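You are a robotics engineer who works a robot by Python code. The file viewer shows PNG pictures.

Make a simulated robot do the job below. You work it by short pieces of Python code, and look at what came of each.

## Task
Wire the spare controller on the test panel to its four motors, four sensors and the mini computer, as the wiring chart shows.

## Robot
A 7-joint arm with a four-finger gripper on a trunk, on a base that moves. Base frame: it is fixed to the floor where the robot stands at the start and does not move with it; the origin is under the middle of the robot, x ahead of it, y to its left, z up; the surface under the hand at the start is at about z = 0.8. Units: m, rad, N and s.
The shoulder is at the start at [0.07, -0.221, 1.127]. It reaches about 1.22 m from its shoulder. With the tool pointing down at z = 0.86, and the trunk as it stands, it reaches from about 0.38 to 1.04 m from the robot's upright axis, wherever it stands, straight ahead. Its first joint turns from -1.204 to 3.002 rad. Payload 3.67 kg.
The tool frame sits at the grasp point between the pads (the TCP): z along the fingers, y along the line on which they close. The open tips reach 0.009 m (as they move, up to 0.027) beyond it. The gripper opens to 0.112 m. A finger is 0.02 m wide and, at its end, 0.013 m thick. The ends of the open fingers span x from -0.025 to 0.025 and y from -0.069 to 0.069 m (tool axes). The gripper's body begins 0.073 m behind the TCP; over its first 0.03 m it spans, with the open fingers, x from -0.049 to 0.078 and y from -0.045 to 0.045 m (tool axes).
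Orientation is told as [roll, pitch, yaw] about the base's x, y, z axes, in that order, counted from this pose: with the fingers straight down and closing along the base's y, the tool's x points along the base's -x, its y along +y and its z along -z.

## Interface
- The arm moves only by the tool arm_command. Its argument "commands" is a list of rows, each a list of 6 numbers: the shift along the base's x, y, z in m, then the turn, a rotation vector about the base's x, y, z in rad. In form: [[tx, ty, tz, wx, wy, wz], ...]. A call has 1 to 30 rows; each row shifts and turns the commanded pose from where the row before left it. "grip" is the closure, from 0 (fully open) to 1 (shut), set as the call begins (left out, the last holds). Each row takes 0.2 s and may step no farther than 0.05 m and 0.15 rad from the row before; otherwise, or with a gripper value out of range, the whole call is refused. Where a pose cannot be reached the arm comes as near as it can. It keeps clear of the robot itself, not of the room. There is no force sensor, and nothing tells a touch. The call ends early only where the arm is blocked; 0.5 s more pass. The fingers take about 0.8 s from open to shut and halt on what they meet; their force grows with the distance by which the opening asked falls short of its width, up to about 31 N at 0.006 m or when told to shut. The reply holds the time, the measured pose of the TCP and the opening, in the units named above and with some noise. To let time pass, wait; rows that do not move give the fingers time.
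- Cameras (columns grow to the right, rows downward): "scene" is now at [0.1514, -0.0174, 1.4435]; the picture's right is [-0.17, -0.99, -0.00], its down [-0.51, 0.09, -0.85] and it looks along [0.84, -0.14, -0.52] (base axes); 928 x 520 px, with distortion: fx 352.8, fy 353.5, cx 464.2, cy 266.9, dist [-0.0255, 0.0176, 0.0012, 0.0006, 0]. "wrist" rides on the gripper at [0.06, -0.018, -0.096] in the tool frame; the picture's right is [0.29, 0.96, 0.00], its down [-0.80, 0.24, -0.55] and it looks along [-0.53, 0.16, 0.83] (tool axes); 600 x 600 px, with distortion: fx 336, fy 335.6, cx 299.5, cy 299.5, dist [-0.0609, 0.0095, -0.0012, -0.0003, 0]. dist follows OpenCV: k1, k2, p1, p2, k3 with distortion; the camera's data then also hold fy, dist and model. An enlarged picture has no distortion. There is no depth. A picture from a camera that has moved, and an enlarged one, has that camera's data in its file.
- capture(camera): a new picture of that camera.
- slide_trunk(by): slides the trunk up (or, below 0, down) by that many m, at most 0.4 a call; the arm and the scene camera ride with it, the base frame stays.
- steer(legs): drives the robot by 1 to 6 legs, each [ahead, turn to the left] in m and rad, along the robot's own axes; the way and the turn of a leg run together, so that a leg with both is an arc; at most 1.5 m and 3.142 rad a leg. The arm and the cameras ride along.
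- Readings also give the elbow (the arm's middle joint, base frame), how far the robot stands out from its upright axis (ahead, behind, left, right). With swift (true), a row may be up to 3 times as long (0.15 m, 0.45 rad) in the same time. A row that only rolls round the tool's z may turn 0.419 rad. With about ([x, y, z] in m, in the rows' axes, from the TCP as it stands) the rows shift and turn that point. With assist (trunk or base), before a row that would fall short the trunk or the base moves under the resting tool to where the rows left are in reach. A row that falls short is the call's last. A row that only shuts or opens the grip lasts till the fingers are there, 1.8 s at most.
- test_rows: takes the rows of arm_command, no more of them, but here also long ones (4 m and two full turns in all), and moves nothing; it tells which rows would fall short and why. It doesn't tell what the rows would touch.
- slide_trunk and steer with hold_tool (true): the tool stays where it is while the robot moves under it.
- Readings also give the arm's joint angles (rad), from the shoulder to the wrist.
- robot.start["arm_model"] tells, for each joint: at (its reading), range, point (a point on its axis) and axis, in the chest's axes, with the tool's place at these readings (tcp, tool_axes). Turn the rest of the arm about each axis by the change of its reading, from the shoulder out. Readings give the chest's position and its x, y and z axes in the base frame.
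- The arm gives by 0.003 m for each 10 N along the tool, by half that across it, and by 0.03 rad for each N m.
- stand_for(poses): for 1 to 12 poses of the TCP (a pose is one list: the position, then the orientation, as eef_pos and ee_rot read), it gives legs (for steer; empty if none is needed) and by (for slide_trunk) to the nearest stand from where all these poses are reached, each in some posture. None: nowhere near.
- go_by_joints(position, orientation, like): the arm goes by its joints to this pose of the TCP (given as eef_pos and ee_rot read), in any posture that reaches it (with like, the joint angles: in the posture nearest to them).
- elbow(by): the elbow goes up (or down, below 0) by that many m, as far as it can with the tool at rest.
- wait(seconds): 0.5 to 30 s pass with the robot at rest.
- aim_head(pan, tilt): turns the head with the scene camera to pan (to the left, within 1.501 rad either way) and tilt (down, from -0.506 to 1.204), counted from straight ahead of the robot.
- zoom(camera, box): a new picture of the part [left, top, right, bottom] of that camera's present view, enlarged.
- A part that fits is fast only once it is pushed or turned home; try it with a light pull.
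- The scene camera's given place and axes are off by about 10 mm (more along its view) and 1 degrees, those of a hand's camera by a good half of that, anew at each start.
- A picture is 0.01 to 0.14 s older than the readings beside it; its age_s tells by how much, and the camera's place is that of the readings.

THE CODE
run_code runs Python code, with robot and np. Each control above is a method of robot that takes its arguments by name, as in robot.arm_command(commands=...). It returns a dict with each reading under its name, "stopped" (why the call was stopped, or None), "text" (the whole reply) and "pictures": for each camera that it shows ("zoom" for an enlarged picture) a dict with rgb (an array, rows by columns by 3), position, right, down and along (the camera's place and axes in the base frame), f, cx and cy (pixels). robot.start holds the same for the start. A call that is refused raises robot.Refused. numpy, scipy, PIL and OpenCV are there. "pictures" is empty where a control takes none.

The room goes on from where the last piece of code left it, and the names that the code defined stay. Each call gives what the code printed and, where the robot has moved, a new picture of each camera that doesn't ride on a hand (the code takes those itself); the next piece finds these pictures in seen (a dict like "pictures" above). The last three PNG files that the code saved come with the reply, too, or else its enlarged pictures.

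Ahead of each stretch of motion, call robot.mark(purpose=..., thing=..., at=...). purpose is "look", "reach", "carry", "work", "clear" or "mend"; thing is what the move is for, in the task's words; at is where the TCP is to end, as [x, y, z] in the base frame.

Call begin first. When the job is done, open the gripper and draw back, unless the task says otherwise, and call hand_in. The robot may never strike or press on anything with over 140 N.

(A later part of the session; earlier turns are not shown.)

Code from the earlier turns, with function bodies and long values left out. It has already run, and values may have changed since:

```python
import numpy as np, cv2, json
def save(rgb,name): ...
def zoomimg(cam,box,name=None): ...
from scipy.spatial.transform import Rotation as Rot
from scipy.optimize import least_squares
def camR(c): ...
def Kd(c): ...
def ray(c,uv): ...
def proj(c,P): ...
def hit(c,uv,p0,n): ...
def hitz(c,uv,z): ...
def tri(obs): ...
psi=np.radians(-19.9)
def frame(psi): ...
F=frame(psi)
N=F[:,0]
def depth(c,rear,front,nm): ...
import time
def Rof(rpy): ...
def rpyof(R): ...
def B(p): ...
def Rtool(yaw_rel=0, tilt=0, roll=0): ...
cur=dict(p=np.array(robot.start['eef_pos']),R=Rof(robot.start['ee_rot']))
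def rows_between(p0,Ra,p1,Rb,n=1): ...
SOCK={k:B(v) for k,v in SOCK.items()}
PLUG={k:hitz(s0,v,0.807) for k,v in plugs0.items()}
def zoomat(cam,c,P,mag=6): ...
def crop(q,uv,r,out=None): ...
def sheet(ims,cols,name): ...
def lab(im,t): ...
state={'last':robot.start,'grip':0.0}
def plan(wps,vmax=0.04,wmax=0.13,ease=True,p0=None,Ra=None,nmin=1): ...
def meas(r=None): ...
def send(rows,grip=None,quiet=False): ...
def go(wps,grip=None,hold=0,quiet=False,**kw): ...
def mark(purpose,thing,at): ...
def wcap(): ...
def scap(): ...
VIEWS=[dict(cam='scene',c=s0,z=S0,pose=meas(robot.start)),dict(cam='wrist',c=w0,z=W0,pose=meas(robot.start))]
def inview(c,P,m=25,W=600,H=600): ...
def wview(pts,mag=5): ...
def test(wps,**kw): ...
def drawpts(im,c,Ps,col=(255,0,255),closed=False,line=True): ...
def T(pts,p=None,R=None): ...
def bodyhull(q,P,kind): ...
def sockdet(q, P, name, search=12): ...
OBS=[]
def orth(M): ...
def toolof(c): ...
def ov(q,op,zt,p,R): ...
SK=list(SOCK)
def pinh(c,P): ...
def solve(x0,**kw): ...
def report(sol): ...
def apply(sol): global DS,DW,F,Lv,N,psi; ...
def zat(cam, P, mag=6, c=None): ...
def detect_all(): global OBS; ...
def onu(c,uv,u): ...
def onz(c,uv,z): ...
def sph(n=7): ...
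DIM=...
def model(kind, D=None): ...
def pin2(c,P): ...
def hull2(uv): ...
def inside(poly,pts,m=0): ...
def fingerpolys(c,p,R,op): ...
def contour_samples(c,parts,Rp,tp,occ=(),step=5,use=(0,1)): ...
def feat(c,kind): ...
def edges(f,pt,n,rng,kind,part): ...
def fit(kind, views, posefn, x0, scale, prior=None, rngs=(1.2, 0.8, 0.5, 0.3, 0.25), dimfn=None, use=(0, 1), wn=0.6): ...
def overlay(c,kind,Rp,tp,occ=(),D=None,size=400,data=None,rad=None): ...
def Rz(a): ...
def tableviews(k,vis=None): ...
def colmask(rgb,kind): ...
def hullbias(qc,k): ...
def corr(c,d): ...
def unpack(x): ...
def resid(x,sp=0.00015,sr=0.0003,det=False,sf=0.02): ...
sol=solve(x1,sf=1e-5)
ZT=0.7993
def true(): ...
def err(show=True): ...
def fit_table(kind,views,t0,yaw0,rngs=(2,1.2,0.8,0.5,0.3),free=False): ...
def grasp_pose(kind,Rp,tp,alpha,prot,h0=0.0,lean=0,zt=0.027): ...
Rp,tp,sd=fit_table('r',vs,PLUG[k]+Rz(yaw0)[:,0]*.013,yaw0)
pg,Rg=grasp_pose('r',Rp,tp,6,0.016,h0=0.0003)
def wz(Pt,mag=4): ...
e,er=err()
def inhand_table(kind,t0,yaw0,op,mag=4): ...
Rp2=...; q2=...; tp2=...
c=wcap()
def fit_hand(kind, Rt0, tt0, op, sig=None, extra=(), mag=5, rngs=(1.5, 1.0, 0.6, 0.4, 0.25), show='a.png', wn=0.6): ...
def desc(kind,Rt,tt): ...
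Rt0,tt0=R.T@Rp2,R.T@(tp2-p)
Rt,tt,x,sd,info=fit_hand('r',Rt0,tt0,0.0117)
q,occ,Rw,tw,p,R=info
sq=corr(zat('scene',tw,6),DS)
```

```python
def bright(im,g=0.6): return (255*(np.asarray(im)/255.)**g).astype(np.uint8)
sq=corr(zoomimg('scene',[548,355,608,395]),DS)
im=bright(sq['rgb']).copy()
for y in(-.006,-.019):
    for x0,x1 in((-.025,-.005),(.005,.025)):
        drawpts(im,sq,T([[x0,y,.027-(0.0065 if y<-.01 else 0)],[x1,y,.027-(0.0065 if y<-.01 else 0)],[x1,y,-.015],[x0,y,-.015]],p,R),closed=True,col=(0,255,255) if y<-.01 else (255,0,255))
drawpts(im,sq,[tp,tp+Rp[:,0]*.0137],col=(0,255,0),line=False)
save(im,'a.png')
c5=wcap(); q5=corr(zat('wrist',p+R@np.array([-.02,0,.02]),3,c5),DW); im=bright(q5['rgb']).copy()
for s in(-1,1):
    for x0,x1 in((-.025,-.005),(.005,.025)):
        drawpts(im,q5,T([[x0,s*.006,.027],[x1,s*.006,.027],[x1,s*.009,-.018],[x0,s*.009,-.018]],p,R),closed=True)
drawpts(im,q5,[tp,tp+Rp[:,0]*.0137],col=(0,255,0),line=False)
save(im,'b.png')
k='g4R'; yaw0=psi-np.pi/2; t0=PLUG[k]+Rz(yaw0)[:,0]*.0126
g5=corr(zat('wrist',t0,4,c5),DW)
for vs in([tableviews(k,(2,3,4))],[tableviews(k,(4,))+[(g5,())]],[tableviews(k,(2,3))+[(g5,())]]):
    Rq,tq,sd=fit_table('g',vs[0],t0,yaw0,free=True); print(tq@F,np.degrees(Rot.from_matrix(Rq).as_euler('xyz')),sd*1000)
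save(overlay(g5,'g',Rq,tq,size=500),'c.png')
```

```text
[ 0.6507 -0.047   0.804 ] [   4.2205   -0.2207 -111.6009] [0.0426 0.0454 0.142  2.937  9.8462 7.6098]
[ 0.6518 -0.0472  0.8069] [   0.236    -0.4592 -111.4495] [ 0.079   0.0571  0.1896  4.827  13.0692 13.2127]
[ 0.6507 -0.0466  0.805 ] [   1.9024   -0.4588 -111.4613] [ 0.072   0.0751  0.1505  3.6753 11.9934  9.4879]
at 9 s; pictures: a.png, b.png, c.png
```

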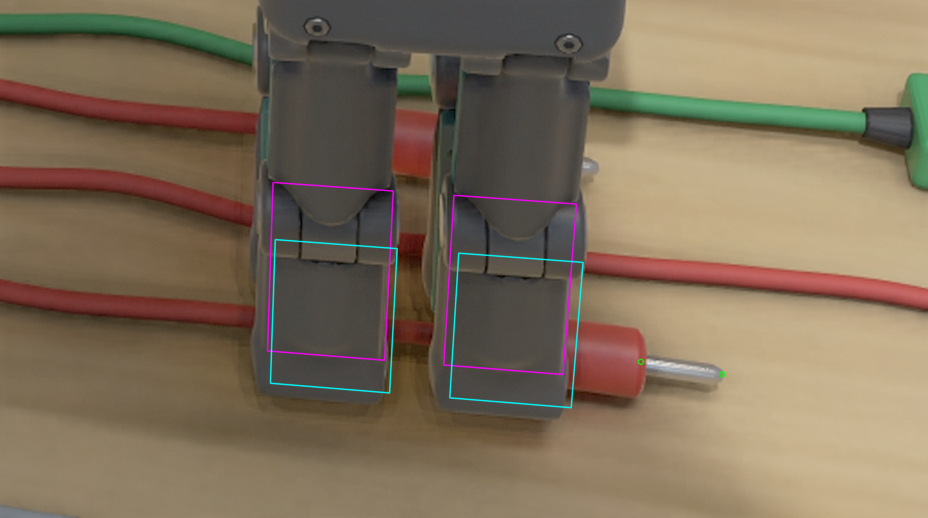

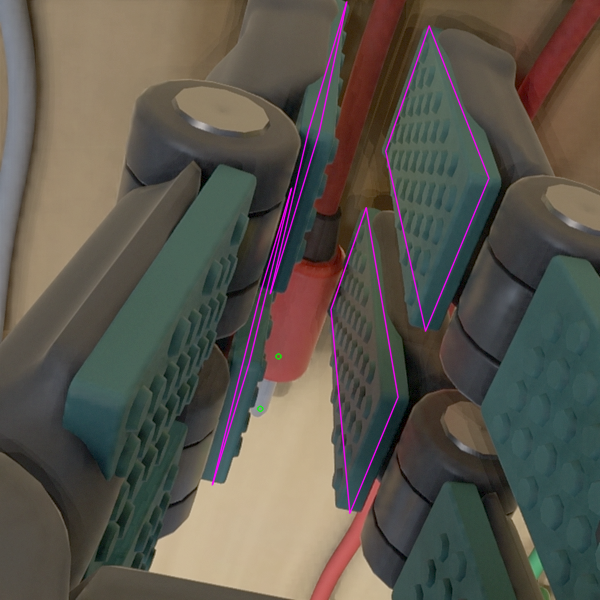

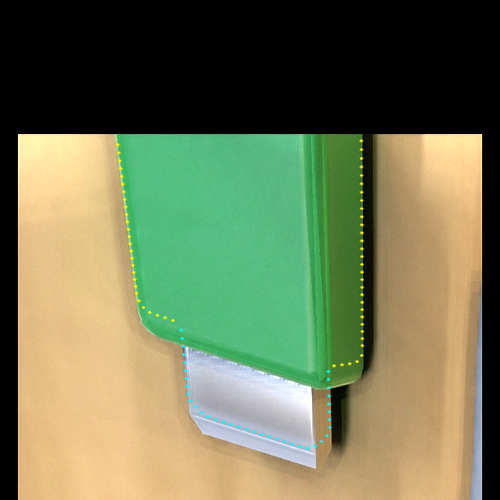

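```python
HAND=dict(kind='r',Rt=Rt0.copy(),tt=tt0.copy())
# centred between the pads
al=np.radians(6.3); HAND['Rt']=np.array([[-np.cos(al),0,-np.sin(al)],[0,1,0],[np.sin(al),0,-np.cos(al)]]); HAND['tt'][1]=0.0002
print(np.linalg.det(HAND['Rt']),desc('r',HAND['Rt'],HAND['tt']))
ref0=q5; pref=(p,R)
def tip_t(): return HAND['tt']+HAND['Rt'][:,0]*DIM[HAND['kind']]['l']
def ins_pose(S,gap,delta=0.0,off=(0,0)):
    # tool pose with the plug's tip at gap before the socket S, nose up by delta degrees
    Rpw=F@Rot.from_rotvec([0,-np.radians(delta),0]).as_matrix(); R=Rpw@HAND['Rt'].T
    return S+F@np.array([-gap,off[0],off[1]])-R@tip_t(),R
pp,Rr=ins_pose(SOCK['XE'],0.02,1.5); print(pp@F,np.degrees(rpyof(Rr)))
wps=[(cur['p']+[0,0,0.025],cur['R'],0.015),(B((0.735,-0.04,0.895)),Rtool(-50,7),0.03),(pp-N*0.02,Rr,0.03),(pp,Rr,0.015)]
print(test(wps))
mark('carry','red cable plug to X END',pp)
go(wps,hold=1); err()
c6=wcap(); save(bright(c6['rgb']),'w.png')
p,R=toolof(c6); q6=corr(zat('wrist',p+R@np.array([-.02,0,.02]),3,c6),DW); save(bright(q6['rgb']),'a.png')
```

```text
1.0 alpha 6.30 side 0.00 roll 0.00 prot 15.12 depth -0.70 shoulder [-39.96   0.2   29.36] tip [-53.57   0.2   30.86]
[0.7755 0.052  0.899 ] [  0.      -7.8    -21.5198]
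every row is in reach
t=12.5 uvz=[0.7766 0.0532 0.8988] err_mm=[ 1.1712  1.2414 -0.2311] rot_err_deg=[-0.0569 -0.1067 -0.2031] open=0.012 stopped=None
true uvz [0.7756 0.0531 0.9005] err mm [0.12 1.19 1.47] deg [-0.1  -0.11  0.07]
at 13 s; pictures: scene, w.png, a.png
```

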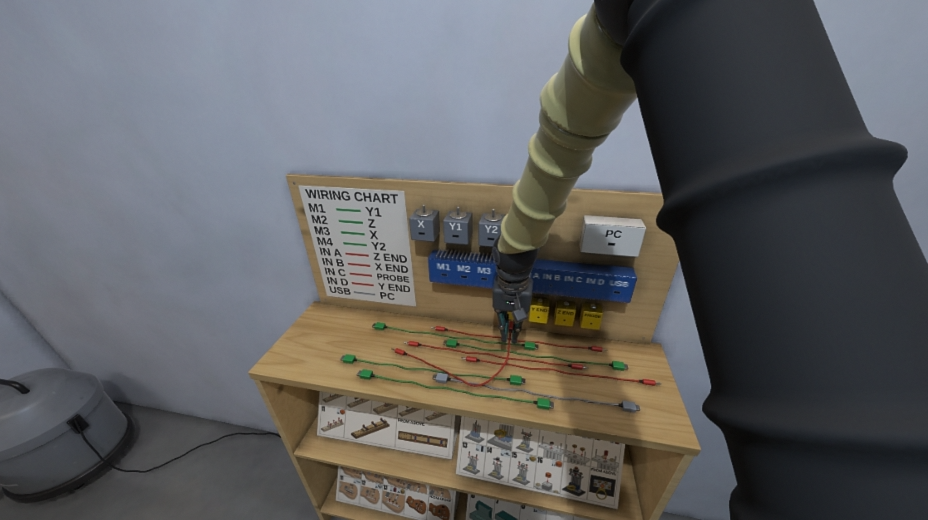

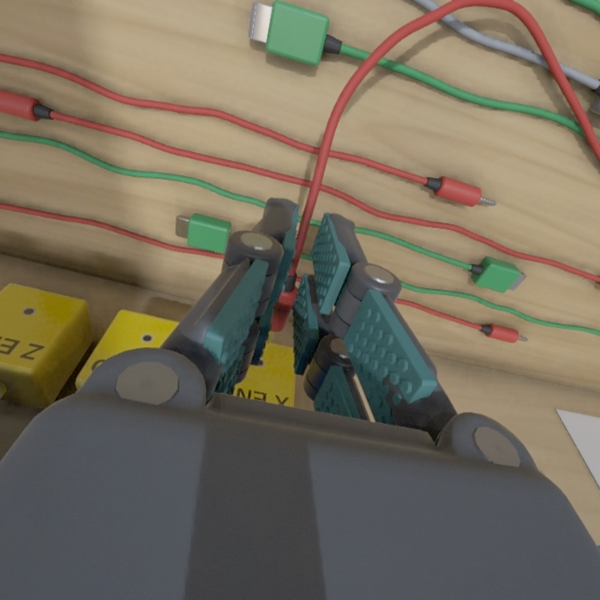

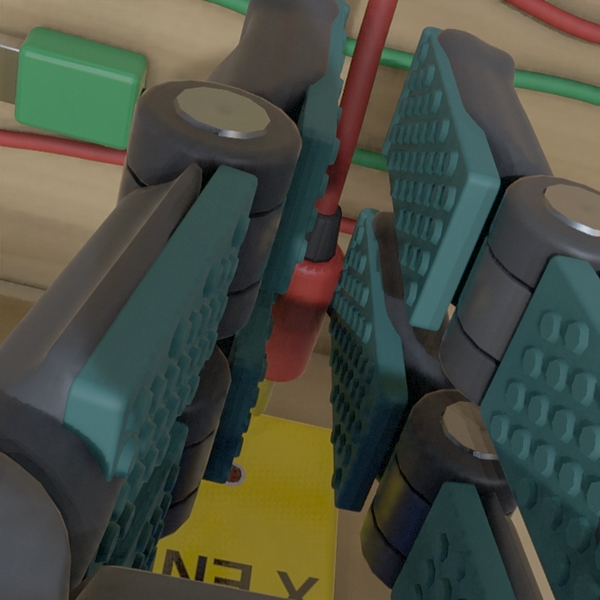

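```python
v=dict(cam='wrist',c=c6,pose=meas(),z={k:zat('wrist',{**SOCK,**PLUG}[k],mag,c6) for k,mag in(('XE',6),('YE',6),('ZE',6),('r1L',5),('g2L',5),('r0L',6),('g3R',4))})
VIEWS.append(v); vi=len(VIEWS)-1; ims=[]
for k,q in v['z'].items():
    qc=corr(q,DW)
    if k in SOCK:
        uv,s_,I,bb=sockdet(qc,SOCK[k],k,4); print(k,s_,bb,(hit(qc,uv,SOCK[k],N)-SOCK[k])@F*1000)
        im=bright(crop(q,uv,50,250)).copy(); cv2.drawMarker(im,(125,125),(0,255,0),0,12); ims.append(im)
    else:
        h=bodyhull(qc,PLUG[k],k[0]); uv=h[0]-hullbias(qc,k); print(k,(hitz(qc,uv,PLUG[k][2])-PLUG[k])@F*1000)
        im=q['rgb'].copy(); cv2.polylines(im,[h[1]],True,(255,255,255),1); ims.append(cv2.resize(im,(250,250)))
    OBS.append([vi,k,q,uv])
sheet(ims,4,'a.png')
xx=np.r_[sol.x[:-2],np.zeros(6),0,0]
for kw in(dict(sf=1e-5,sp=0.0007,sr=0.001),):
    s_=solve(xx,**kw); print(kw); report(s_)
```

```text
XE 0.7543095946311951 (0.7543095946311951, 147, 144, 1.06) [-0.   0.3  0.6]
YE 0.93221116065979 (0.93221116065979, 148, 143, 1.06) [-0.   0.2  0.7]
ZE 0.9355043172836304 (0.9355043172836304, 147, 142, 1.06) [-0.   0.3  0.8]
r1L [-0.3677  1.0339  0.    ]
g2L [-0.4647  1.1032  0.    ]
r0L [-0.3617  2.6234  0.    ]
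g3R [-0.4475 -0.314   0.    ]
{'sf': 1e-05, 'sp': 0.0007, 'sr': 0.001}
cost 30.272664850390356 n 257
dw [ 0.001   0.0043 -0.0132  0.0091  0.0035  0.0047 -0.    ]
ds [ 0.0121  0.0021 -0.0158  0.0009 -0.0031  0.0124 -0.    ]
psi -0.37375954422267427
u [0.8289 0.8434 0.8527 0.8404]
z [1.0974 0.9812 0.8758 1.1026]
v [ 0.2699  0.1901  0.1104  0.0307  0.2258  0.1759  0.1258  0.0758  0.0158 -0.0323 -0.0801 -0.1281 -0.1792  0.0507 -0.0133 -0.0773 -0.1412 -0.1434]
zp [0.8058 0.805 ]
pad [ 0.0563  0.0091 -0.0354  0.0002  0.059 ]
sd [0.259  0.3677 0.9703 1.2774 1.533  1.623  1.7947 1.7239 1.3013 1.7913 2.2898 1.141  2.1065 1.7006 0.8012 0.7501 1.7005 1.3279 1.1728 1.2122 1.3304] [1.2994 1.2874 0.3907 0.5022 0.9993 0.1473]
dv [[-0.      0.      0.      0.     -0.      0.    ]
 [-0.1339 -0.4741 -0.1409  0.4023  0.7695 -0.3111]
 [-0.385   0.1856 -0.2754  0.5226  0.4579  0.1586]
 [ 0.2952  0.123  -0.174  -0.3216  0.1702 -0.7949]
 [ 0.1371 -0.1346 -0.3436 -0.3837 -0.4556  0.2129]
 [ 0.1808 -0.3489  0.8065  0.0356 -2.0802  1.4747]]
0 r3R [ 0.4187 -0.3007]
rms 0.10247089507349745 0.46892868937326987
at 13 s; pictures: a.png
```

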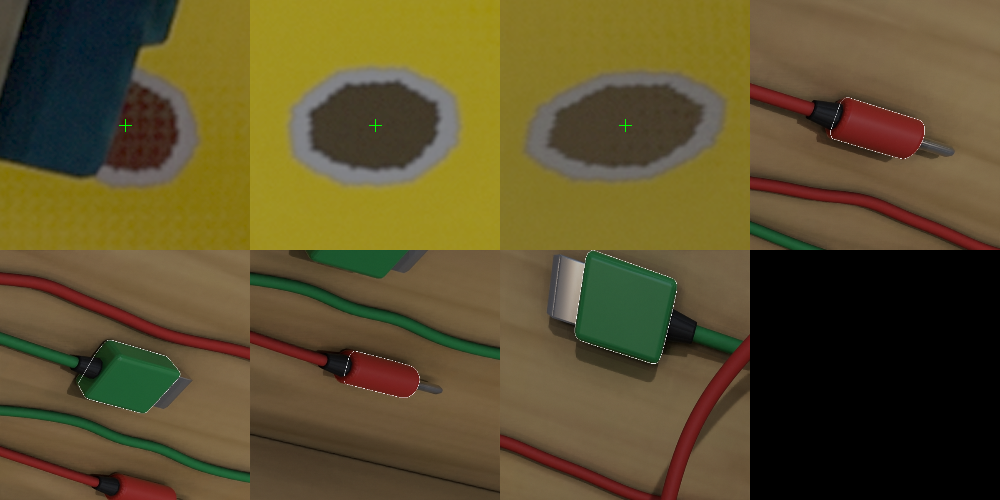

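```python
sol=s_; apply(sol); ZT=0.7998
def bodypoly(c,p,R):
    pts=[[x,y,z] for x in(-.03,.033) for y in(-.047,.047) for z in(-.0735,-.085)]
    return None
PLUGGED={}
def locate(target,op,cands=None,show=True,minscore=0.72):
    c=wcap(); p,R=toolof(c); cc=corr(c,DW); obs=[]; ims=[]
    occ=fingerpolys(dict(cc),p,R,op)
    for k in (cands or SK):
        if k in PLUGGED or not inview(cc,SOCK[k],12): continue
        uv=proj(cc,SOCK[k])
        if k!=target:
            if np.linalg.norm(SOCK[k]-SOCK[target])>0.2: continue
            if uv[1]>395+0.14*max(uv[0]-205,0): continue
            if any(inside(o,pin2(cc,SOCK[k][None]),-1)[0] for o in occ): continue
        q=corr(zat('wrist',SOCK[k],6,c),DW); uv,s_,I,bb=sockdet(q,SOCK[k],k,2.5)
        ok=s_>(0.5 if k==target else minscore)
        rad=50 if k in('A','B','C','D','XE','YE','ZE','PR') else 130
        im=bright(crop(q,uv,rad,200)).copy(); cv2.drawMarker(im,(100,100),(0,255,0) if ok else (255,0,0),0,12); ims.append(lab(im,f'{k} {s_:.2f}'))
        if ok: obs.append((k,q,uv,0.08 if s_>0.8 else 0.3))
    def res(x):
        out=[]
        for k,q,uv,sg in obs:
            o=dict(q); Rr=Rot.from_rotvec(x[3:]).as_matrix(); o['position']=q['position']+x[:3]; o['right'],o['down'],o['along']=(Rr@camR(q)).T
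            pp,z=pinh(o,SOCK[k]); out+=list((pp-uv)*z/q['f']*1000/sg)
        return np.r_[out,x[:3]/0.0008,x[3:]/0.0012]
    s=least_squares(res,np.zeros(6),x_scale=0.001,loss='soft_l1'); x=s.x
    Rr=Rot.from_rotvec(x[3:]).as_matrix(); cpos=cc['position']
    p2=cpos+x[:3]+Rr@(p-cpos); R2=Rr@R
    tip=p2+R2@tip_t(); rel=(tip-SOCK[target])@F*1000
    Rpw=F.T@R2@HAND['Rt']
    ang=(np.degrees(np.arcsin(Rpw[2,0])),np.degrees(np.arcsin(Rpw[1,0])),np.degrees(np.arcsin(Rpw[2,1])))
    if show: print(f'locate {target}: used',[o[0] for o in obs],'shift',((p2-p)@F*1000).round(2),'| tip rel',rel.round(2),'up/left/roll',np.round(ang,2),'| vs cmd',((p2-cur['p'])@F*1000).round(2))
    state['loc']=dict(p=p2,R=R2,c=c,pc=p,Rc=R,ims=ims,rel=rel)
    return p2,R2
def tipview(target,name=None,rad=16,size=500):
    L=state['loc']; c=L['c']; p,R=L['pc'],L['Rc']; tipw=p+R@tip_t()
    q=corr(zat('wrist',tipw,6,c),DW); ctr=pin2(q,tipw[None])[0]; s=q['f']/((tipw-q['position'])@q['along'])/1000
    im=bright(crop(q,ctr,rad*s,size),0.55).copy(); k=size/(2*rad*s)
    cs,_=contour_samples(q,model(HAND['kind']),R@HAND['Rt'],p+R@HAND['tt'],(),step=0.8*s)
    for i,X,pt,n in cs:
        for u in (pt-ctr+rad*s)*k: cv2.circle(im,(int(u[0]*16),int(u[1]*16)),12,(0,255,255),-1,cv2.LINE_AA,4)
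    Sw=p+R@(L['R'].T@(SOCK[target]-L['p'])); u=(pin2(q,Sw[None])[0]-ctr+rad*s)*k
    cv2.drawMarker(im,(int(u[0]),int(u[1])),(255,0,255),0,10)
    if name: save(im,name)
    return im
def move_rel(ptrue,Rtrue,pgoal,Rgoal,v=0.006,hold=1,rot=True,grip=None,quiet=True,wmax=0.03):
    # shift the commanded pose by the gap between the located and the wanted pose
    Rn=(Rgoal@Rtrue.T@cur['R']) if rot else cur['R']
    return go([(cur['p']+pgoal-ptrue,Rn,v)],hold=hold,grip=grip,quiet=quiet,wmax=wmax)
p2,R2=locate('XE',0.012); i1=tipview('XE')
pg,Rg=ins_pose(SOCK['XE'],0.003,1.5)
mark('work','red cable plug into X END',ins_pose(SOCK['XE'],-0.0137,4.5)[0])
move_rel(p2,R2,pg,Rg)
p2,R2=locate('XE',0.012); sheet([i1,tipview('XE')],2,'a.png'); sheet(state['loc']['ims'],5,'b.png')
```

```text
locate XE: used ['XE', 'ZE'] shift [-0.08 -0.2  -0.65] | tip rel [-19.78   0.89   0.84] up/left/roll [ 1.6  -0.05 -0.09] | vs cmd [0.04 0.99 0.81]
locate XE: used ['XE', 'ZE'] shift [-1.06  0.26  0.24] | tip rel [-3.17  0.32 -0.82] up/left/roll [ 1.7  -0.09 -0.04] | vs cmd [-0.21  1.41 -0.21]
at 14 s; pictures: scene, a.png, b.png
```

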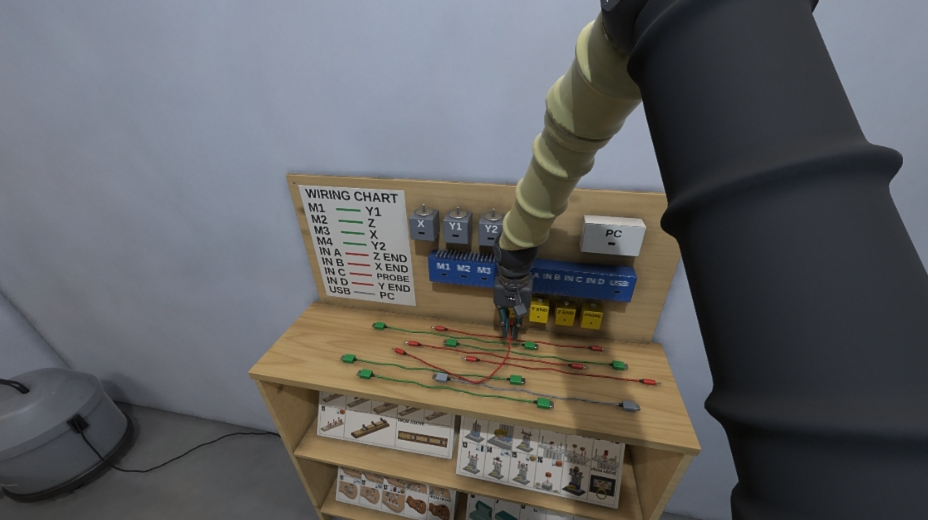

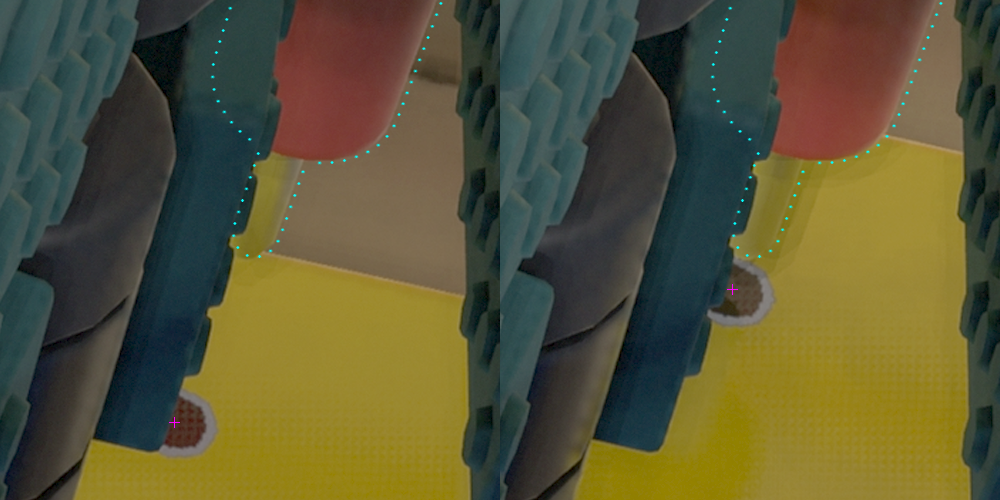

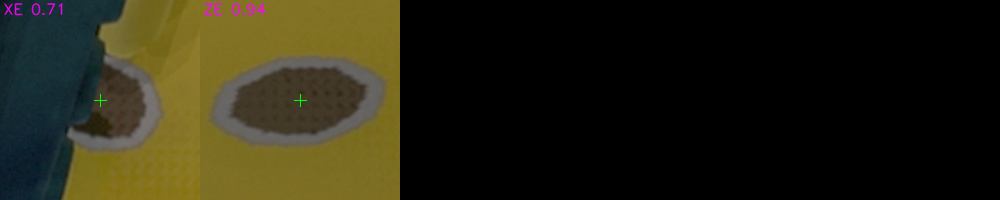

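```python
HAND['tt'][1]=0.0
pa_,Ra_=ins_pose(SOCK['XE'],0.001,1.7); pb_,Rb_=ins_pose(SOCK['XE'],-0.003,1.7)
d0=cur['p']-p2
go([(pa_+d0,cur['R'],0.002),(pb_+d0,cur['R'],0.002)],hold=1,ease=False)
p2,R2=locate('XE',0.012,cands=['ZE','YE']); tipview('XE','a.png'); sheet(state['loc']['ims'],5,'b.png')
```

```text
t=14.8 uvz=[0.7996 0.0511 0.8994] err_mm=[1.0195 1.7318 0.286 ] rot_err_deg=[-0.1419  0.025   0.0346] open=0.012 stopped=None
locate XE: used ['ZE', 'YE'] shift [-1.95 -0.03  0.69] | tip rel [2.42 0.   0.53] up/left/roll [ 1.45  0.09 -0.11] | vs cmd [-0.69  1.37  0.57]
at 15 s; pictures: scene, a.png, b.png
```

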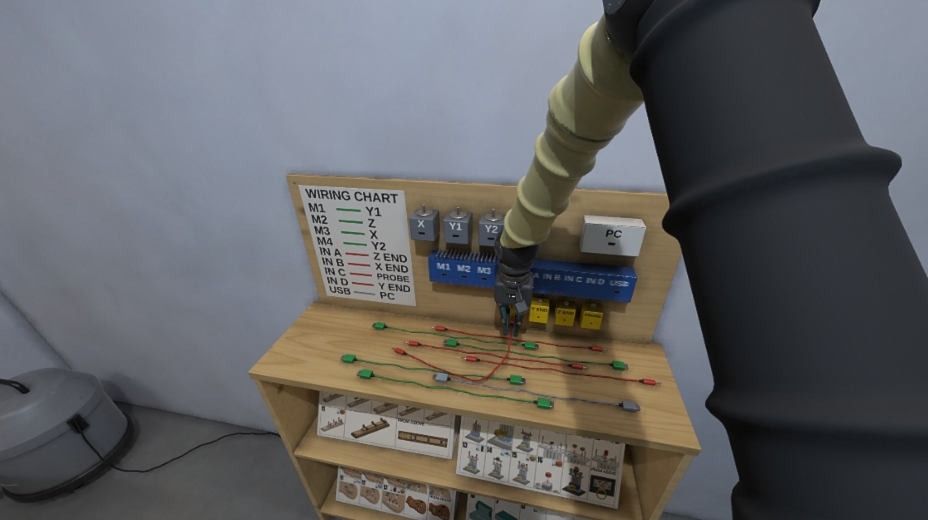

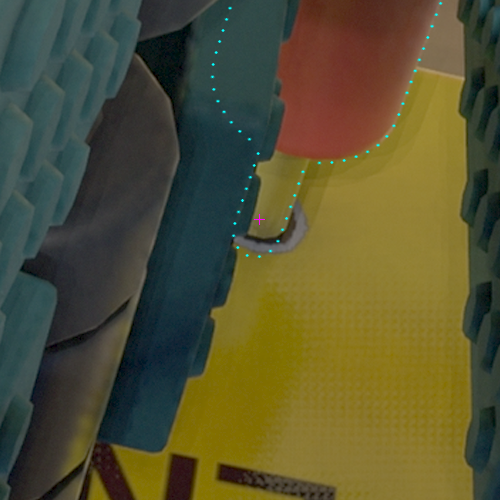

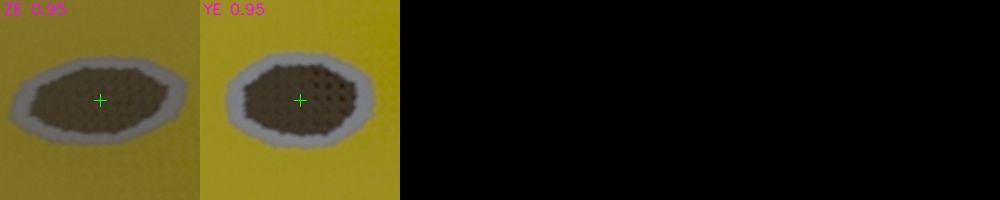

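```python
def grip_t(): # middle of the held stretch, in the tool frame
    dvec=HAND['Rt'][:,0]; prot=(HAND['tt']-np.array([-.025,0,.027]))@dvec
    return HAND['tt']-dvec*(prot+DIM[HAND['kind']]['L'])/2
def seat_pose(S,short,theta,dz=0.0,dv=0.0):
    # grip centre on the socket's axis, shoulder 'short' before the face, tool tilted by theta
    G=grip_t(); lg=np.linalg.norm(HAND['tt']-G); R=Rtool(0,theta)
    return S+F@np.array([-short-lg,dv,dz])-R@G,R
def relwps(p2,R2,poses,v):
    dR=cur['R']@R2.T; d0=cur['p']-p2
    return [(p+d0,dR@R,v) for p,R in poses]
S=SOCK['XE']
go(relwps(p2,R2,[seat_pose(S,0.007,8.5),seat_pose(S,0.002,10.5),seat_pose(S,-0.0018,10.5)],0.0025),hold=2,ease=False)
p2,R2=locate('XE',0.012,cands=['ZE','YE']); i1=tipview('XE')
def seatinfo(target,op,ret=False):
    L=state['loc']; Rt,tt,x,sd,info=fit_hand(HAND['kind'],HAND['Rt'],HAND['tt'],op,sig=[.002,.0005,.0007,.001 if HAND['kind']=='r' else .03,.05,.02],wn=0.0,mag=6)
    sh=(L['p']+L['R']@tt-SOCK[target])@F*1000; print('in hand now:',desc(HAND['kind'],Rt,tt),'\n shoulder rel socket',sh.round(2))
    return info
info=seatinfo('XE',0.012)
save(i1,'a.png'); save(bright(state['loc']['c']['rgb']),'w.png')
```

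```text
t=16.3 uvz=[0.8088 0.0504 0.8991] err_mm=[-1.6325  1.0296  0.7769] rot_err_deg=[0.0838 0.4235 0.3007] open=0.0113 stopped=None
locate XE: used ['ZE', 'YE'] shift [-0.71  1.43 -0.61] | tip rel [12.95 -0.1   2.39] up/left/roll [3.71 0.07 0.27] | vs cmd [-2.97  1.08  0.95]
in hand now: alpha 8.03 side 0.93 roll 0.01 prot 13.77 depth -0.86 shoulder [-38.52  -0.11  29.78] tip [-52.08   0.12  31.69] 
 shoulder rel socket [-2.06 -0.22  0.83]
at 16 s; pictures: scene, a.png, w.png
```

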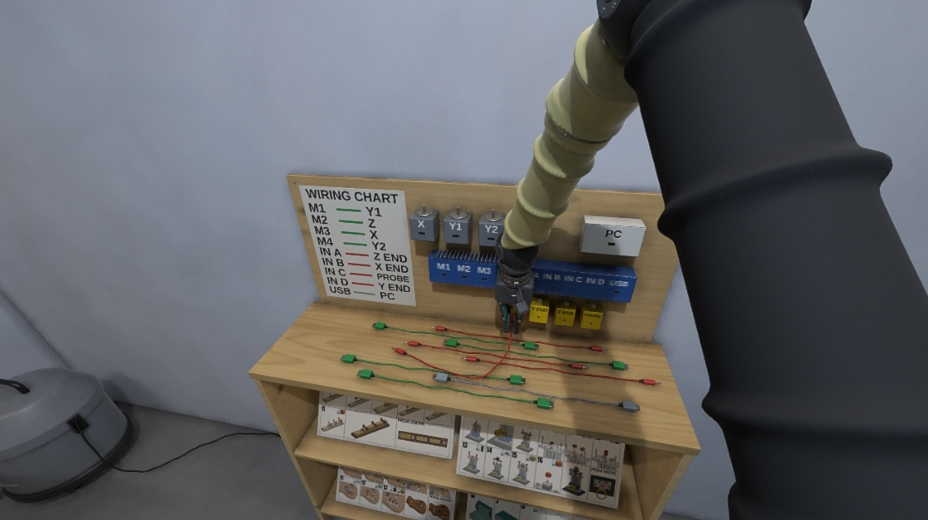

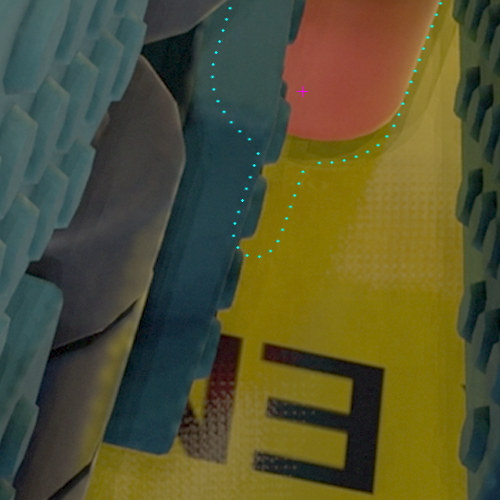

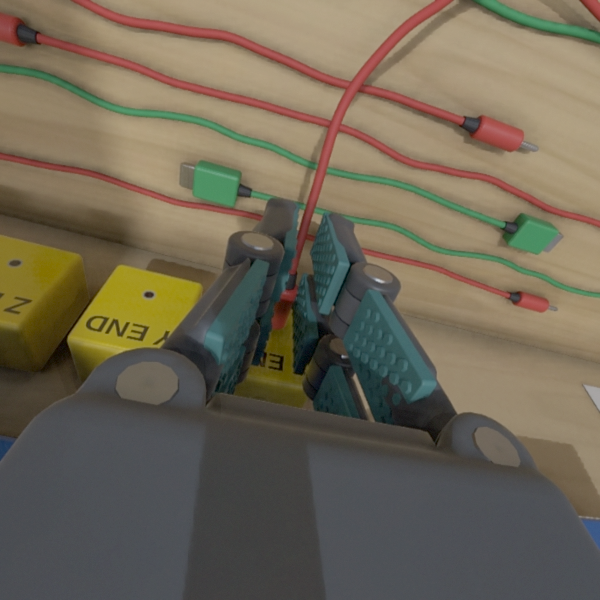

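```python
def viscam(q):
    # an enlarged wrist picture, with the pose found by locate
    L=state['loc']; o=corr(q,DW); dR=L['R']@L['Rc'].T
    o['position']=L['p']+dR@(o['position']-L['pc']); o['right'],o['down'],o['along']=(dR@camR(o)).T; return o
def gapfit(target,op,kind=None,g0=0.001,name=None,sz=0.00015,sa=0.02):
    kind=kind or HAND['kind']; L=state['loc']; S=SOCK[target]
    q=viscam(zat('wrist',L['pc']+L['Rc']@L['R'].T@(S-N*0.012-L['p']),5,L['c'])); occ=fingerpolys(q,L['p'],L['R'],op)
    posefn=lambda x:(F@Rot.from_rotvec(x[3:]).as_matrix(),S+F@x[:3])
    x0=np.array([-g0,0,0,0,0,0]); sig=np.array([.005,.0003,sz,.001 if kind=='r' else .02,sa,.02])
    x,sd,data=fit(kind,[(q,occ)],posefn,x0,np.r_[[.001]*3,[.03]*3],prior=lambda y:(y-x0)/sig,rngs=(1.5,1,0.6,0.3,0.25),use=(0,))
    Rw,tw=posefn(x); print(f'gap {target}: {-x[0]*1000:.2f} mm  v,z {(x[1:3]*1000).round(2)} rot {np.degrees(x[3:]).round(1)} sd {sd[0]*1000:.2f} | hand:',desc(kind,L['R'].T@Rw,L['R'].T@(tw-L['p'])))
    im=overlay(dict(q,rgb=bright(q['rgb'],0.7)),kind,Rw,tw-Rw[:,0]*0.0,occ,size=500,rad=22)
    if name: save(im,name)
    return -x[0],im
g,im=gapfit('XE',0.0113,name='a.png')
sq=corr(zat('scene',SOCK['XE'],6),DS); save(bright(sq['rgb']),'b.png')
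```

```text
gap XE: 1.10 mm  v,z [-0.08 -0.  ] rot [-0.  -2.1  0.5] sd 0.34 | hand: alpha 7.91 side 0.43 roll 0.26 prot 14.70 depth -1.76 shoulder [-39.32   0.03  30.77] tip [-52.88   0.13  32.65]
at 16 s; pictures: a.png, b.png
```

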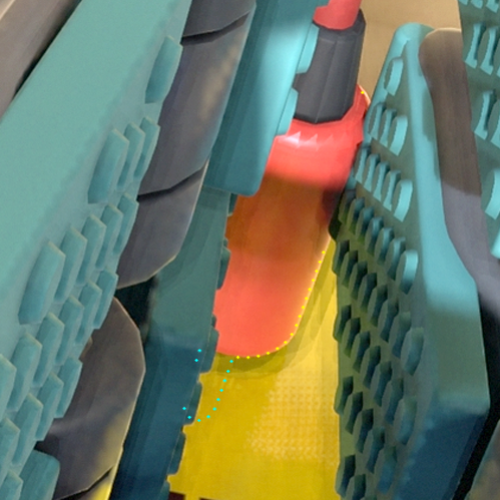

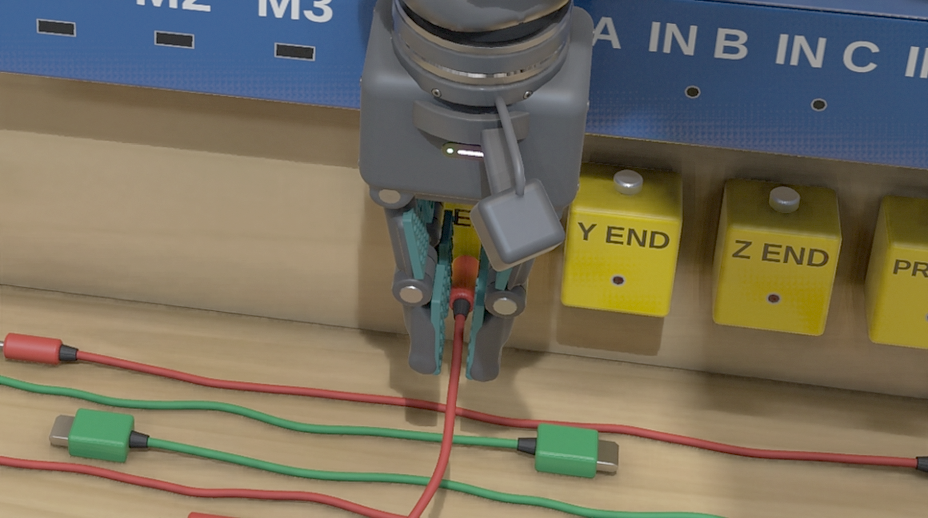

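```python
go([(cur['p']+F@np.array([0.002,0,-0.0006]),cur['R'],0.001)],hold=2,ease=False)
p2,R2=locate('XE',0.012,cands=['ZE','YE']); g,im=gapfit('XE',0.0113); sheet([im,tipview('XE')],2,'a.png')
```

```text
t=17.4 uvz=[0.8105 0.0504 0.898 ] err_mm=[-2.0169  1.0187  0.2769] rot_err_deg=[0.1402 0.538  0.3108] open=0.0113 stopped=None
locate XE: used ['YE'] shift [-0.38 -1.24 -0.03] | tip rel [15.23 -0.53  1.87] up/left/roll [3.57 0.08 0.32] | vs cmd [-2.65  0.62  1.16]
gap XE: -0.10 mm  v,z [-0.63  0.  ] rot [-0.  -0.8  0.8] sd 0.33 | hand: alpha 9.07 side 0.74 roll 0.32 prot 13.67 depth -0.96 shoulder [-38.35  -0.08  30.1 ] tip [-51.88   0.09  32.26]
at 17 s; pictures: scene, a.png
```

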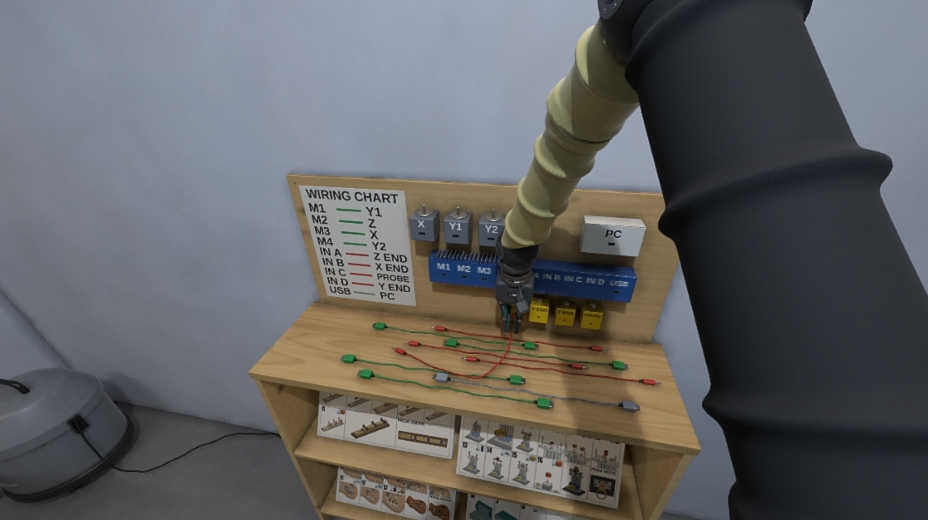

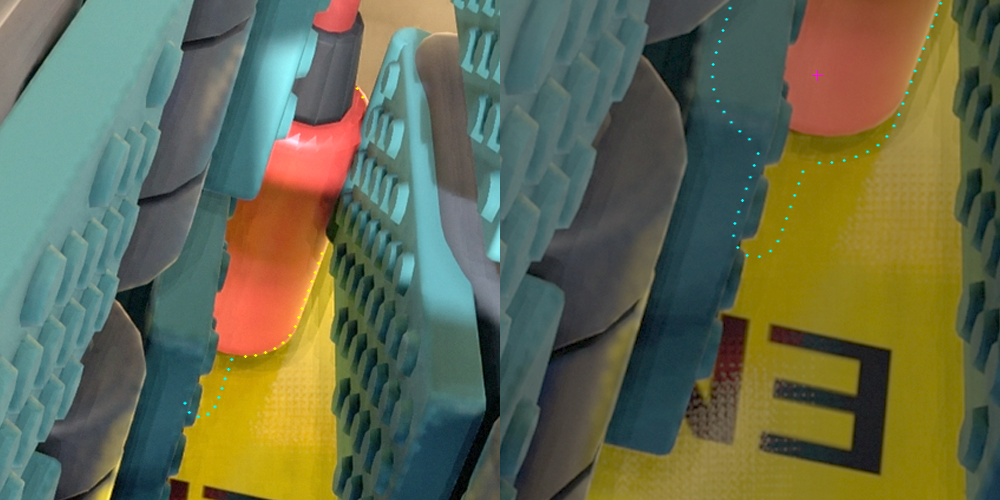

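```python
go([(cur['p']+F@np.array([0.0015,0,-0.0003]),cur['R'],0.001)],hold=2,ease=False)
p2,R2=locate('XE',0.012,cands=['ZE','YE']); g,im=gapfit('XE',0.0113); sheet([im,tipview('XE')],2,'a.png')
print(proj(corr(state['loc']['c'],DW),SOCK['ZE']))
```

```text
t=18.3 uvz=[0.8136 0.0495 0.9026] err_mm=[-0.3662  0.1061  5.1769] rot_err_deg=[ 0.0804 -0.8945  0.0152] open=0.0 stopped=None
locate XE: used ['ZE', 'YE'] shift [-0.59  0.89  1.35] | tip rel [18.05 -0.36  6.31] up/left/roll [4.91 0.08 0.3 ] | vs cmd [-1.81  0.8   4.54]
gap XE: -0.51 mm  v,z [1.36 0.01] rot [ 0.  -0.2  8. ] sd 0.51 | hand: alpha 11.02 side 7.94 roll 0.29 prot 11.36 depth -4.58 shoulder [-35.15   1.72  33.64] tip [-48.47   3.61  36.24]
[ 17.0574 251.4455]
at 18 s; pictures: scene, a.png
```

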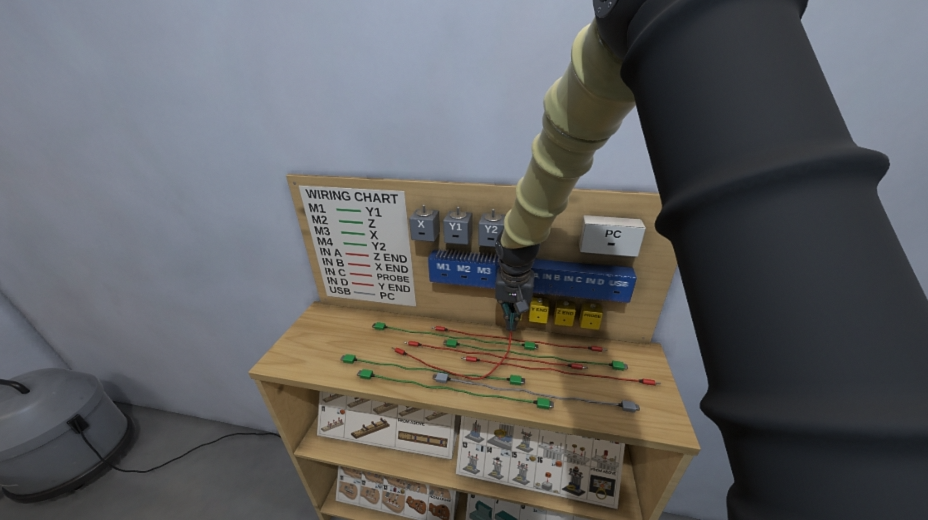

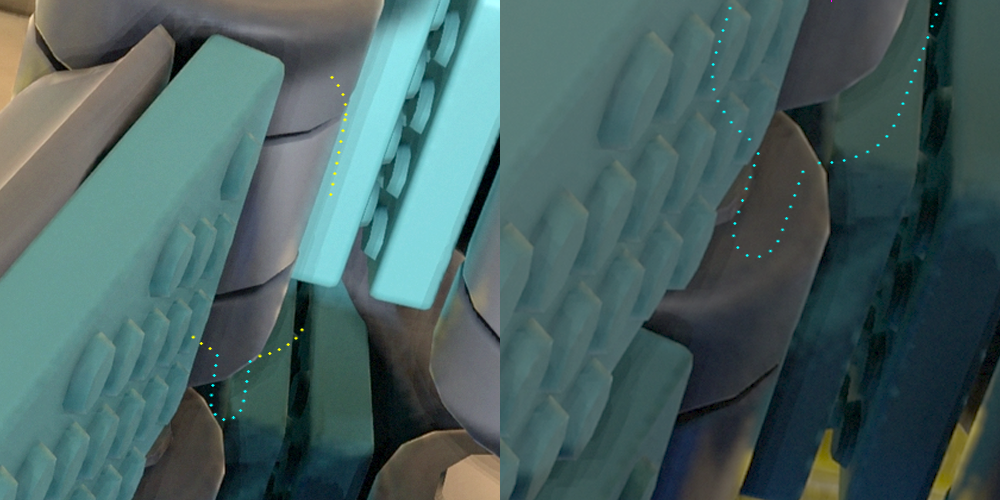

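```python
pg,Rg=seat_pose(SOCK['XE'],0.0,11.5,dz=-0.0035)
off=F@np.array([-0.3,1.0,0.4])/1000   # usual located-minus-commanded offset
mark('mend','red cable plug in X END',pg)
up=pg-off+[0,0,0.008]
go([(up,Rg,0.01)],grip=0.83,hold=1,ease=False)
go([(pg-off,Rg,0.004)],hold=1,ease=False)
p2,R2=locate('XE',0.019,cands=['ZE','YE']); g,im=gapfit('XE',0.019,name='a.png'); save(bright(state['loc']['c']['rgb']),'w.png')
```

```text
t=19.8 uvz=[0.808  0.0515 0.9037] err_mm=[0.1119 1.7256 1.1322] rot_err_deg=[-0.0561 -0.0165  0.1467] open=0.0189 stopped=None
t=20.7 uvz=[0.809  0.0516 0.8962] err_mm=[1.1158 1.9046 1.6322] rot_err_deg=[-0.0561 -0.0165  0.1467] open=0.0189 stopped=None
locate XE: used ['YE'] shift [ 0.4  -0.24  0.62] | tip rel [14.78  0.46  0.92] up/left/roll [ 5.2   0.21 -0.11] | vs cmd [0.92 1.29 1.71]
gap XE: -0.33 mm  v,z [-0.19 -0.5 ] rot [ 0.  -1.6  0.1] sd 0.57 | hand: alpha 9.85 side -0.14 roll -0.11 prot 14.32 depth 0.09 shoulder [-39.13  -0.59  29.36] tip [-52.63  -0.63  31.71]
at 21 s; pictures: scene, a.png, w.png
```

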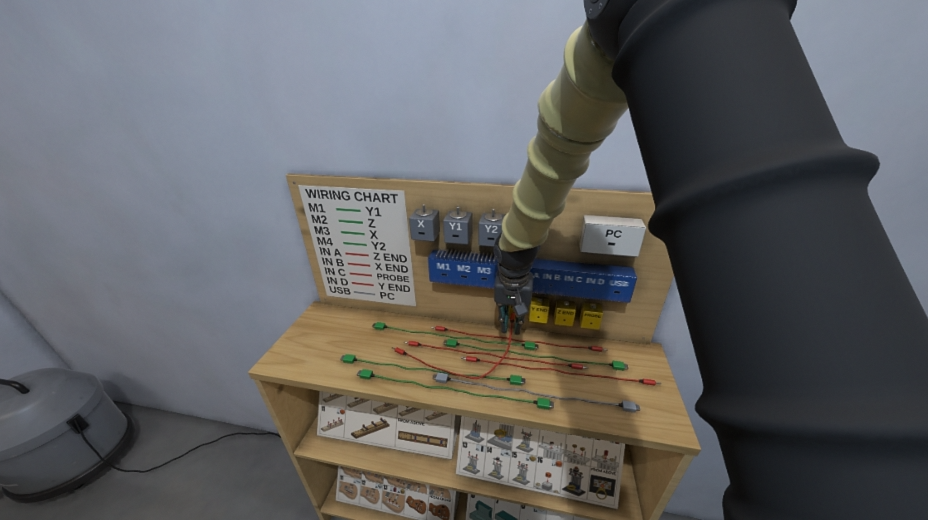

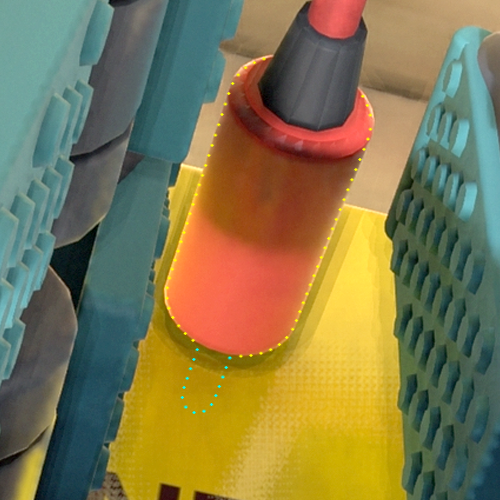

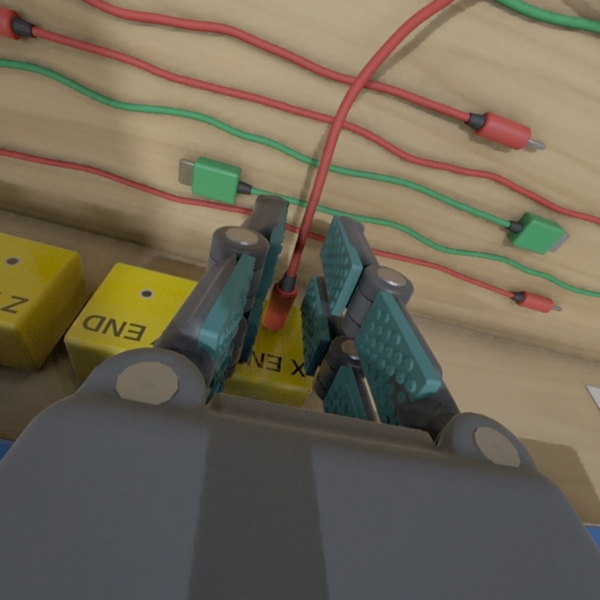

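```python
mark('work','red cable plug in X END, light pull',cur['p'])
go([(cur['p']+F@np.array([0,-0.0006,-0.002]),cur['R'],0.003)],hold=1,ease=False)
send([[0.]*6],grip=1.0)
p2,R2=locate('XE',0.012,cands=['ZE','YE']); g,im0=gapfit('XE',0.012)
go([(cur['p']-N*0.002,cur['R'],0.001)],hold=2,ease=False)
p2,R2=locate('XE',0.012,cands=['ZE','YE']); g,im1=gapfit('XE',0.012); sheet([im0,im1],2,'a.png')
```

```text
t=21.3 uvz=[0.8102 0.0501 0.8948] err_mm=[2.3681 0.9548 2.2322] rot_err_deg=[-0.0561 -0.0165  0.1467] open=0.0189 stopped=None
t=21.8 uvz=[0.8105 0.0501 0.8946] err_mm=[2.5909 0.9347 2.0322] rot_err_deg=[-0.0561 -0.0165  0.1467] open=0.0122 stopped=None
locate XE: used ['YE'] shift [-0.62  0.03 -0.92] | tip rel [15.65  0.01 -1.96] up/left/roll [ 5.12  0.16 -0.08] | vs cmd [1.82 1.48 0.91]
gap XE: 0.23 mm  v,z [-0.53  0.  ] rot [ 0.  -1.3  0.2] sd 0.32 | hand: alpha 10.16 side 0.03 roll -0.08 prot 12.97 depth 3.56 shoulder [-38.39  -0.5   25.79] tip [-51.88  -0.49  28.2 ]
t=22.7 uvz=[0.8104 0.0498 0.8945] err_mm=[4.4777 0.6755 1.9322] rot_err_deg=[-0.0001  0.0408  0.1581] open=0.0122 stopped=None
locate XE: used ['YE'] shift [-0.62  0.22 -1.23] | tip rel [15.55 -0.06 -1.82] up/left/roll [ 5.18  0.19 -0.1 ] | vs cmd [3.7  1.39 0.99]
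gap XE: 0.20 mm  v,z [-0.53  0.  ] rot [ 0.  -1.5  0.3] sd 0.32 | hand: alpha 10.00 side 0.09 roll -0.10 prot 13.11 depth 3.39 shoulder [-38.5   -0.43  25.94] tip [-51.99  -0.4   28.32]
at 23 s; pictures: scene, a.png
```

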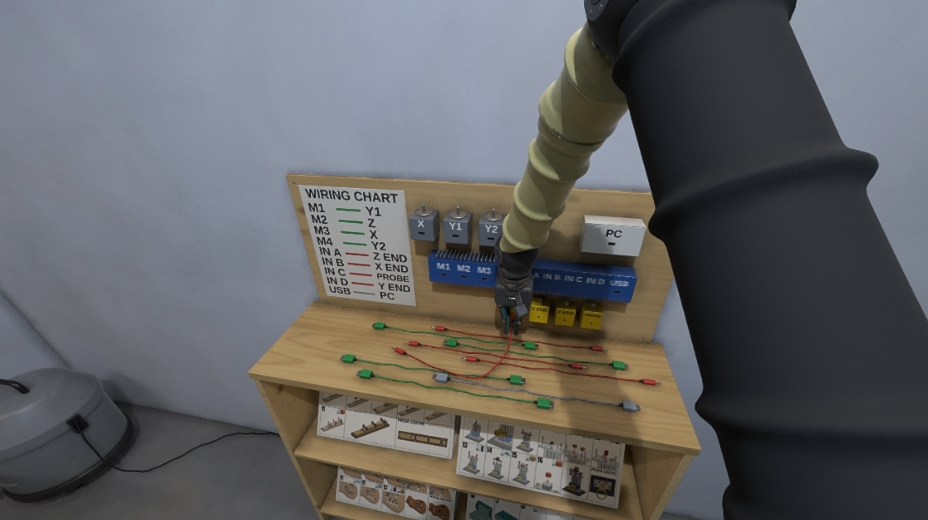

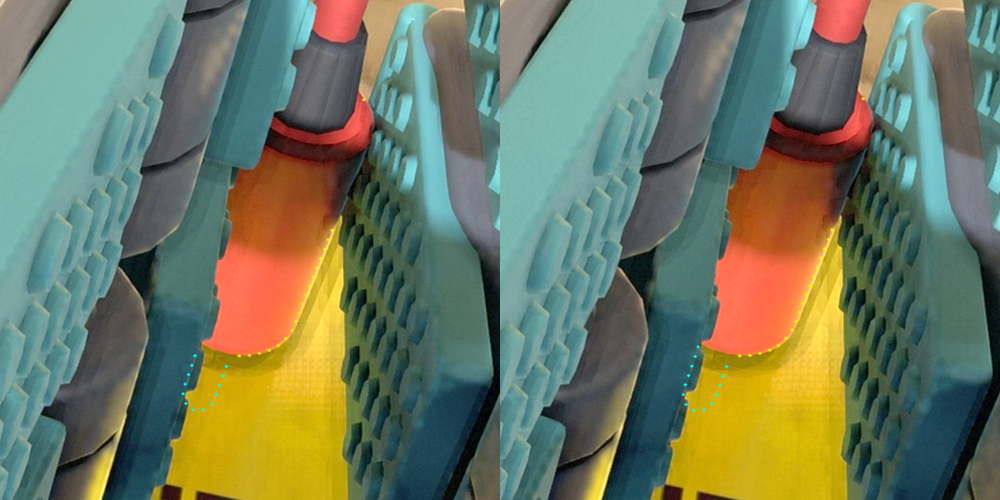

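```python
PLUGGED['XE']='r3R'
cur['p']=cur['p']+F@np.array([0.0,0.0012,0.0006])
def scene_plug(kind,P0,yaw_rel,free=False,sc=None):
    q=corr(zat('scene',P0,6,sc),DS); P=np.array(P0,float)
    if kind!='u':
        h=bodyhull(q,P,kind)
        if h is not None: P=hitz(q,h[0],ZT+DIM[kind]['H']/2)
    yaw=psi+np.radians(yaw_rel); t0=P+Rz(yaw)[:,0]*DIM[kind]['L']/2
    Rp,tp,sd=fit_table(kind,[(q,())],t0,yaw,rngs=(3,2,1.2,0.8,0.6),free=free)
    print('plug shoulder',tp@F,'yaw',round(np.degrees(np.arctan2(Rp[1,0],Rp[0,0])-psi),1))
    return Rp,tp,overlay(q,kind,Rp,tp,size=400,rad=45)
def hover_fit(kind,Rp,tp,op):
    Rp2,tp2,q,occ,p,R=inhand_table(kind,tp,np.arctan2(Rp[1,0],Rp[0,0]),op)
    print('hover: shift vs scene',((tp2-tp)@F*1000).round(1),desc(kind,R.T@Rp2,R.T@(tp2-p)))
    return Rp2,tp2,p,R,overlay(dict(q,rgb=bright(q['rgb'],0.7)),kind,Rp2,tp2,occ,size=400)
Rp,tp,im0=scene_plug('r',PLUG['r2R'],-90)
pg,Rg=grasp_pose('r',Rp,tp,5,0.016)
mark('clear','red cable plug in X END',cur['p']+F@np.array([-0.012,0,0.02]))
w1=cur['p']+F@np.array([-0.004,0,0.016])
wps=[(w1,cur['R'],0.01),(B((0.765,0.0,0.925)),Rtool(-30,8),0.03),(pg+[0,0,0.045],Rg,0.03),(pg+[0,0,0.02],Rg,0.018),(pg+[0,0,0.005],Rg,0.01)]
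print(test(wps))
go(wps[:1],grip=0.835,ease=False,nmin=2,quiet=True)
mark('reach','second red cable plug',pg)
go(wps[1:],hold=1)
Rp2,tp2,p,R,im1=hover_fit('r',Rp,tp,0.0185); sheet([im0,im1],2,'a.png')
```

```text
plug shoulder [ 0.7718 -0.1256  0.8056] yaw -89.9
every row is in reach
t=27.4 uvz=[ 0.7741 -0.0831  0.8338] err_mm=[ 2.3044 -0.7407 -0.0762] rot_err_deg=[0.0152 0.0571 0.0244] open=0.0189 stopped=None
hover: shift vs scene [ 0.3 -1.8 -1.4] alpha 5.01 side 0.18 roll -0.02 prot 15.47 depth -5.03 shoulder [-39.97  -0.32  33.37] tip [-53.62  -0.28  34.56]
at 27 s; pictures: scene, a.png
```

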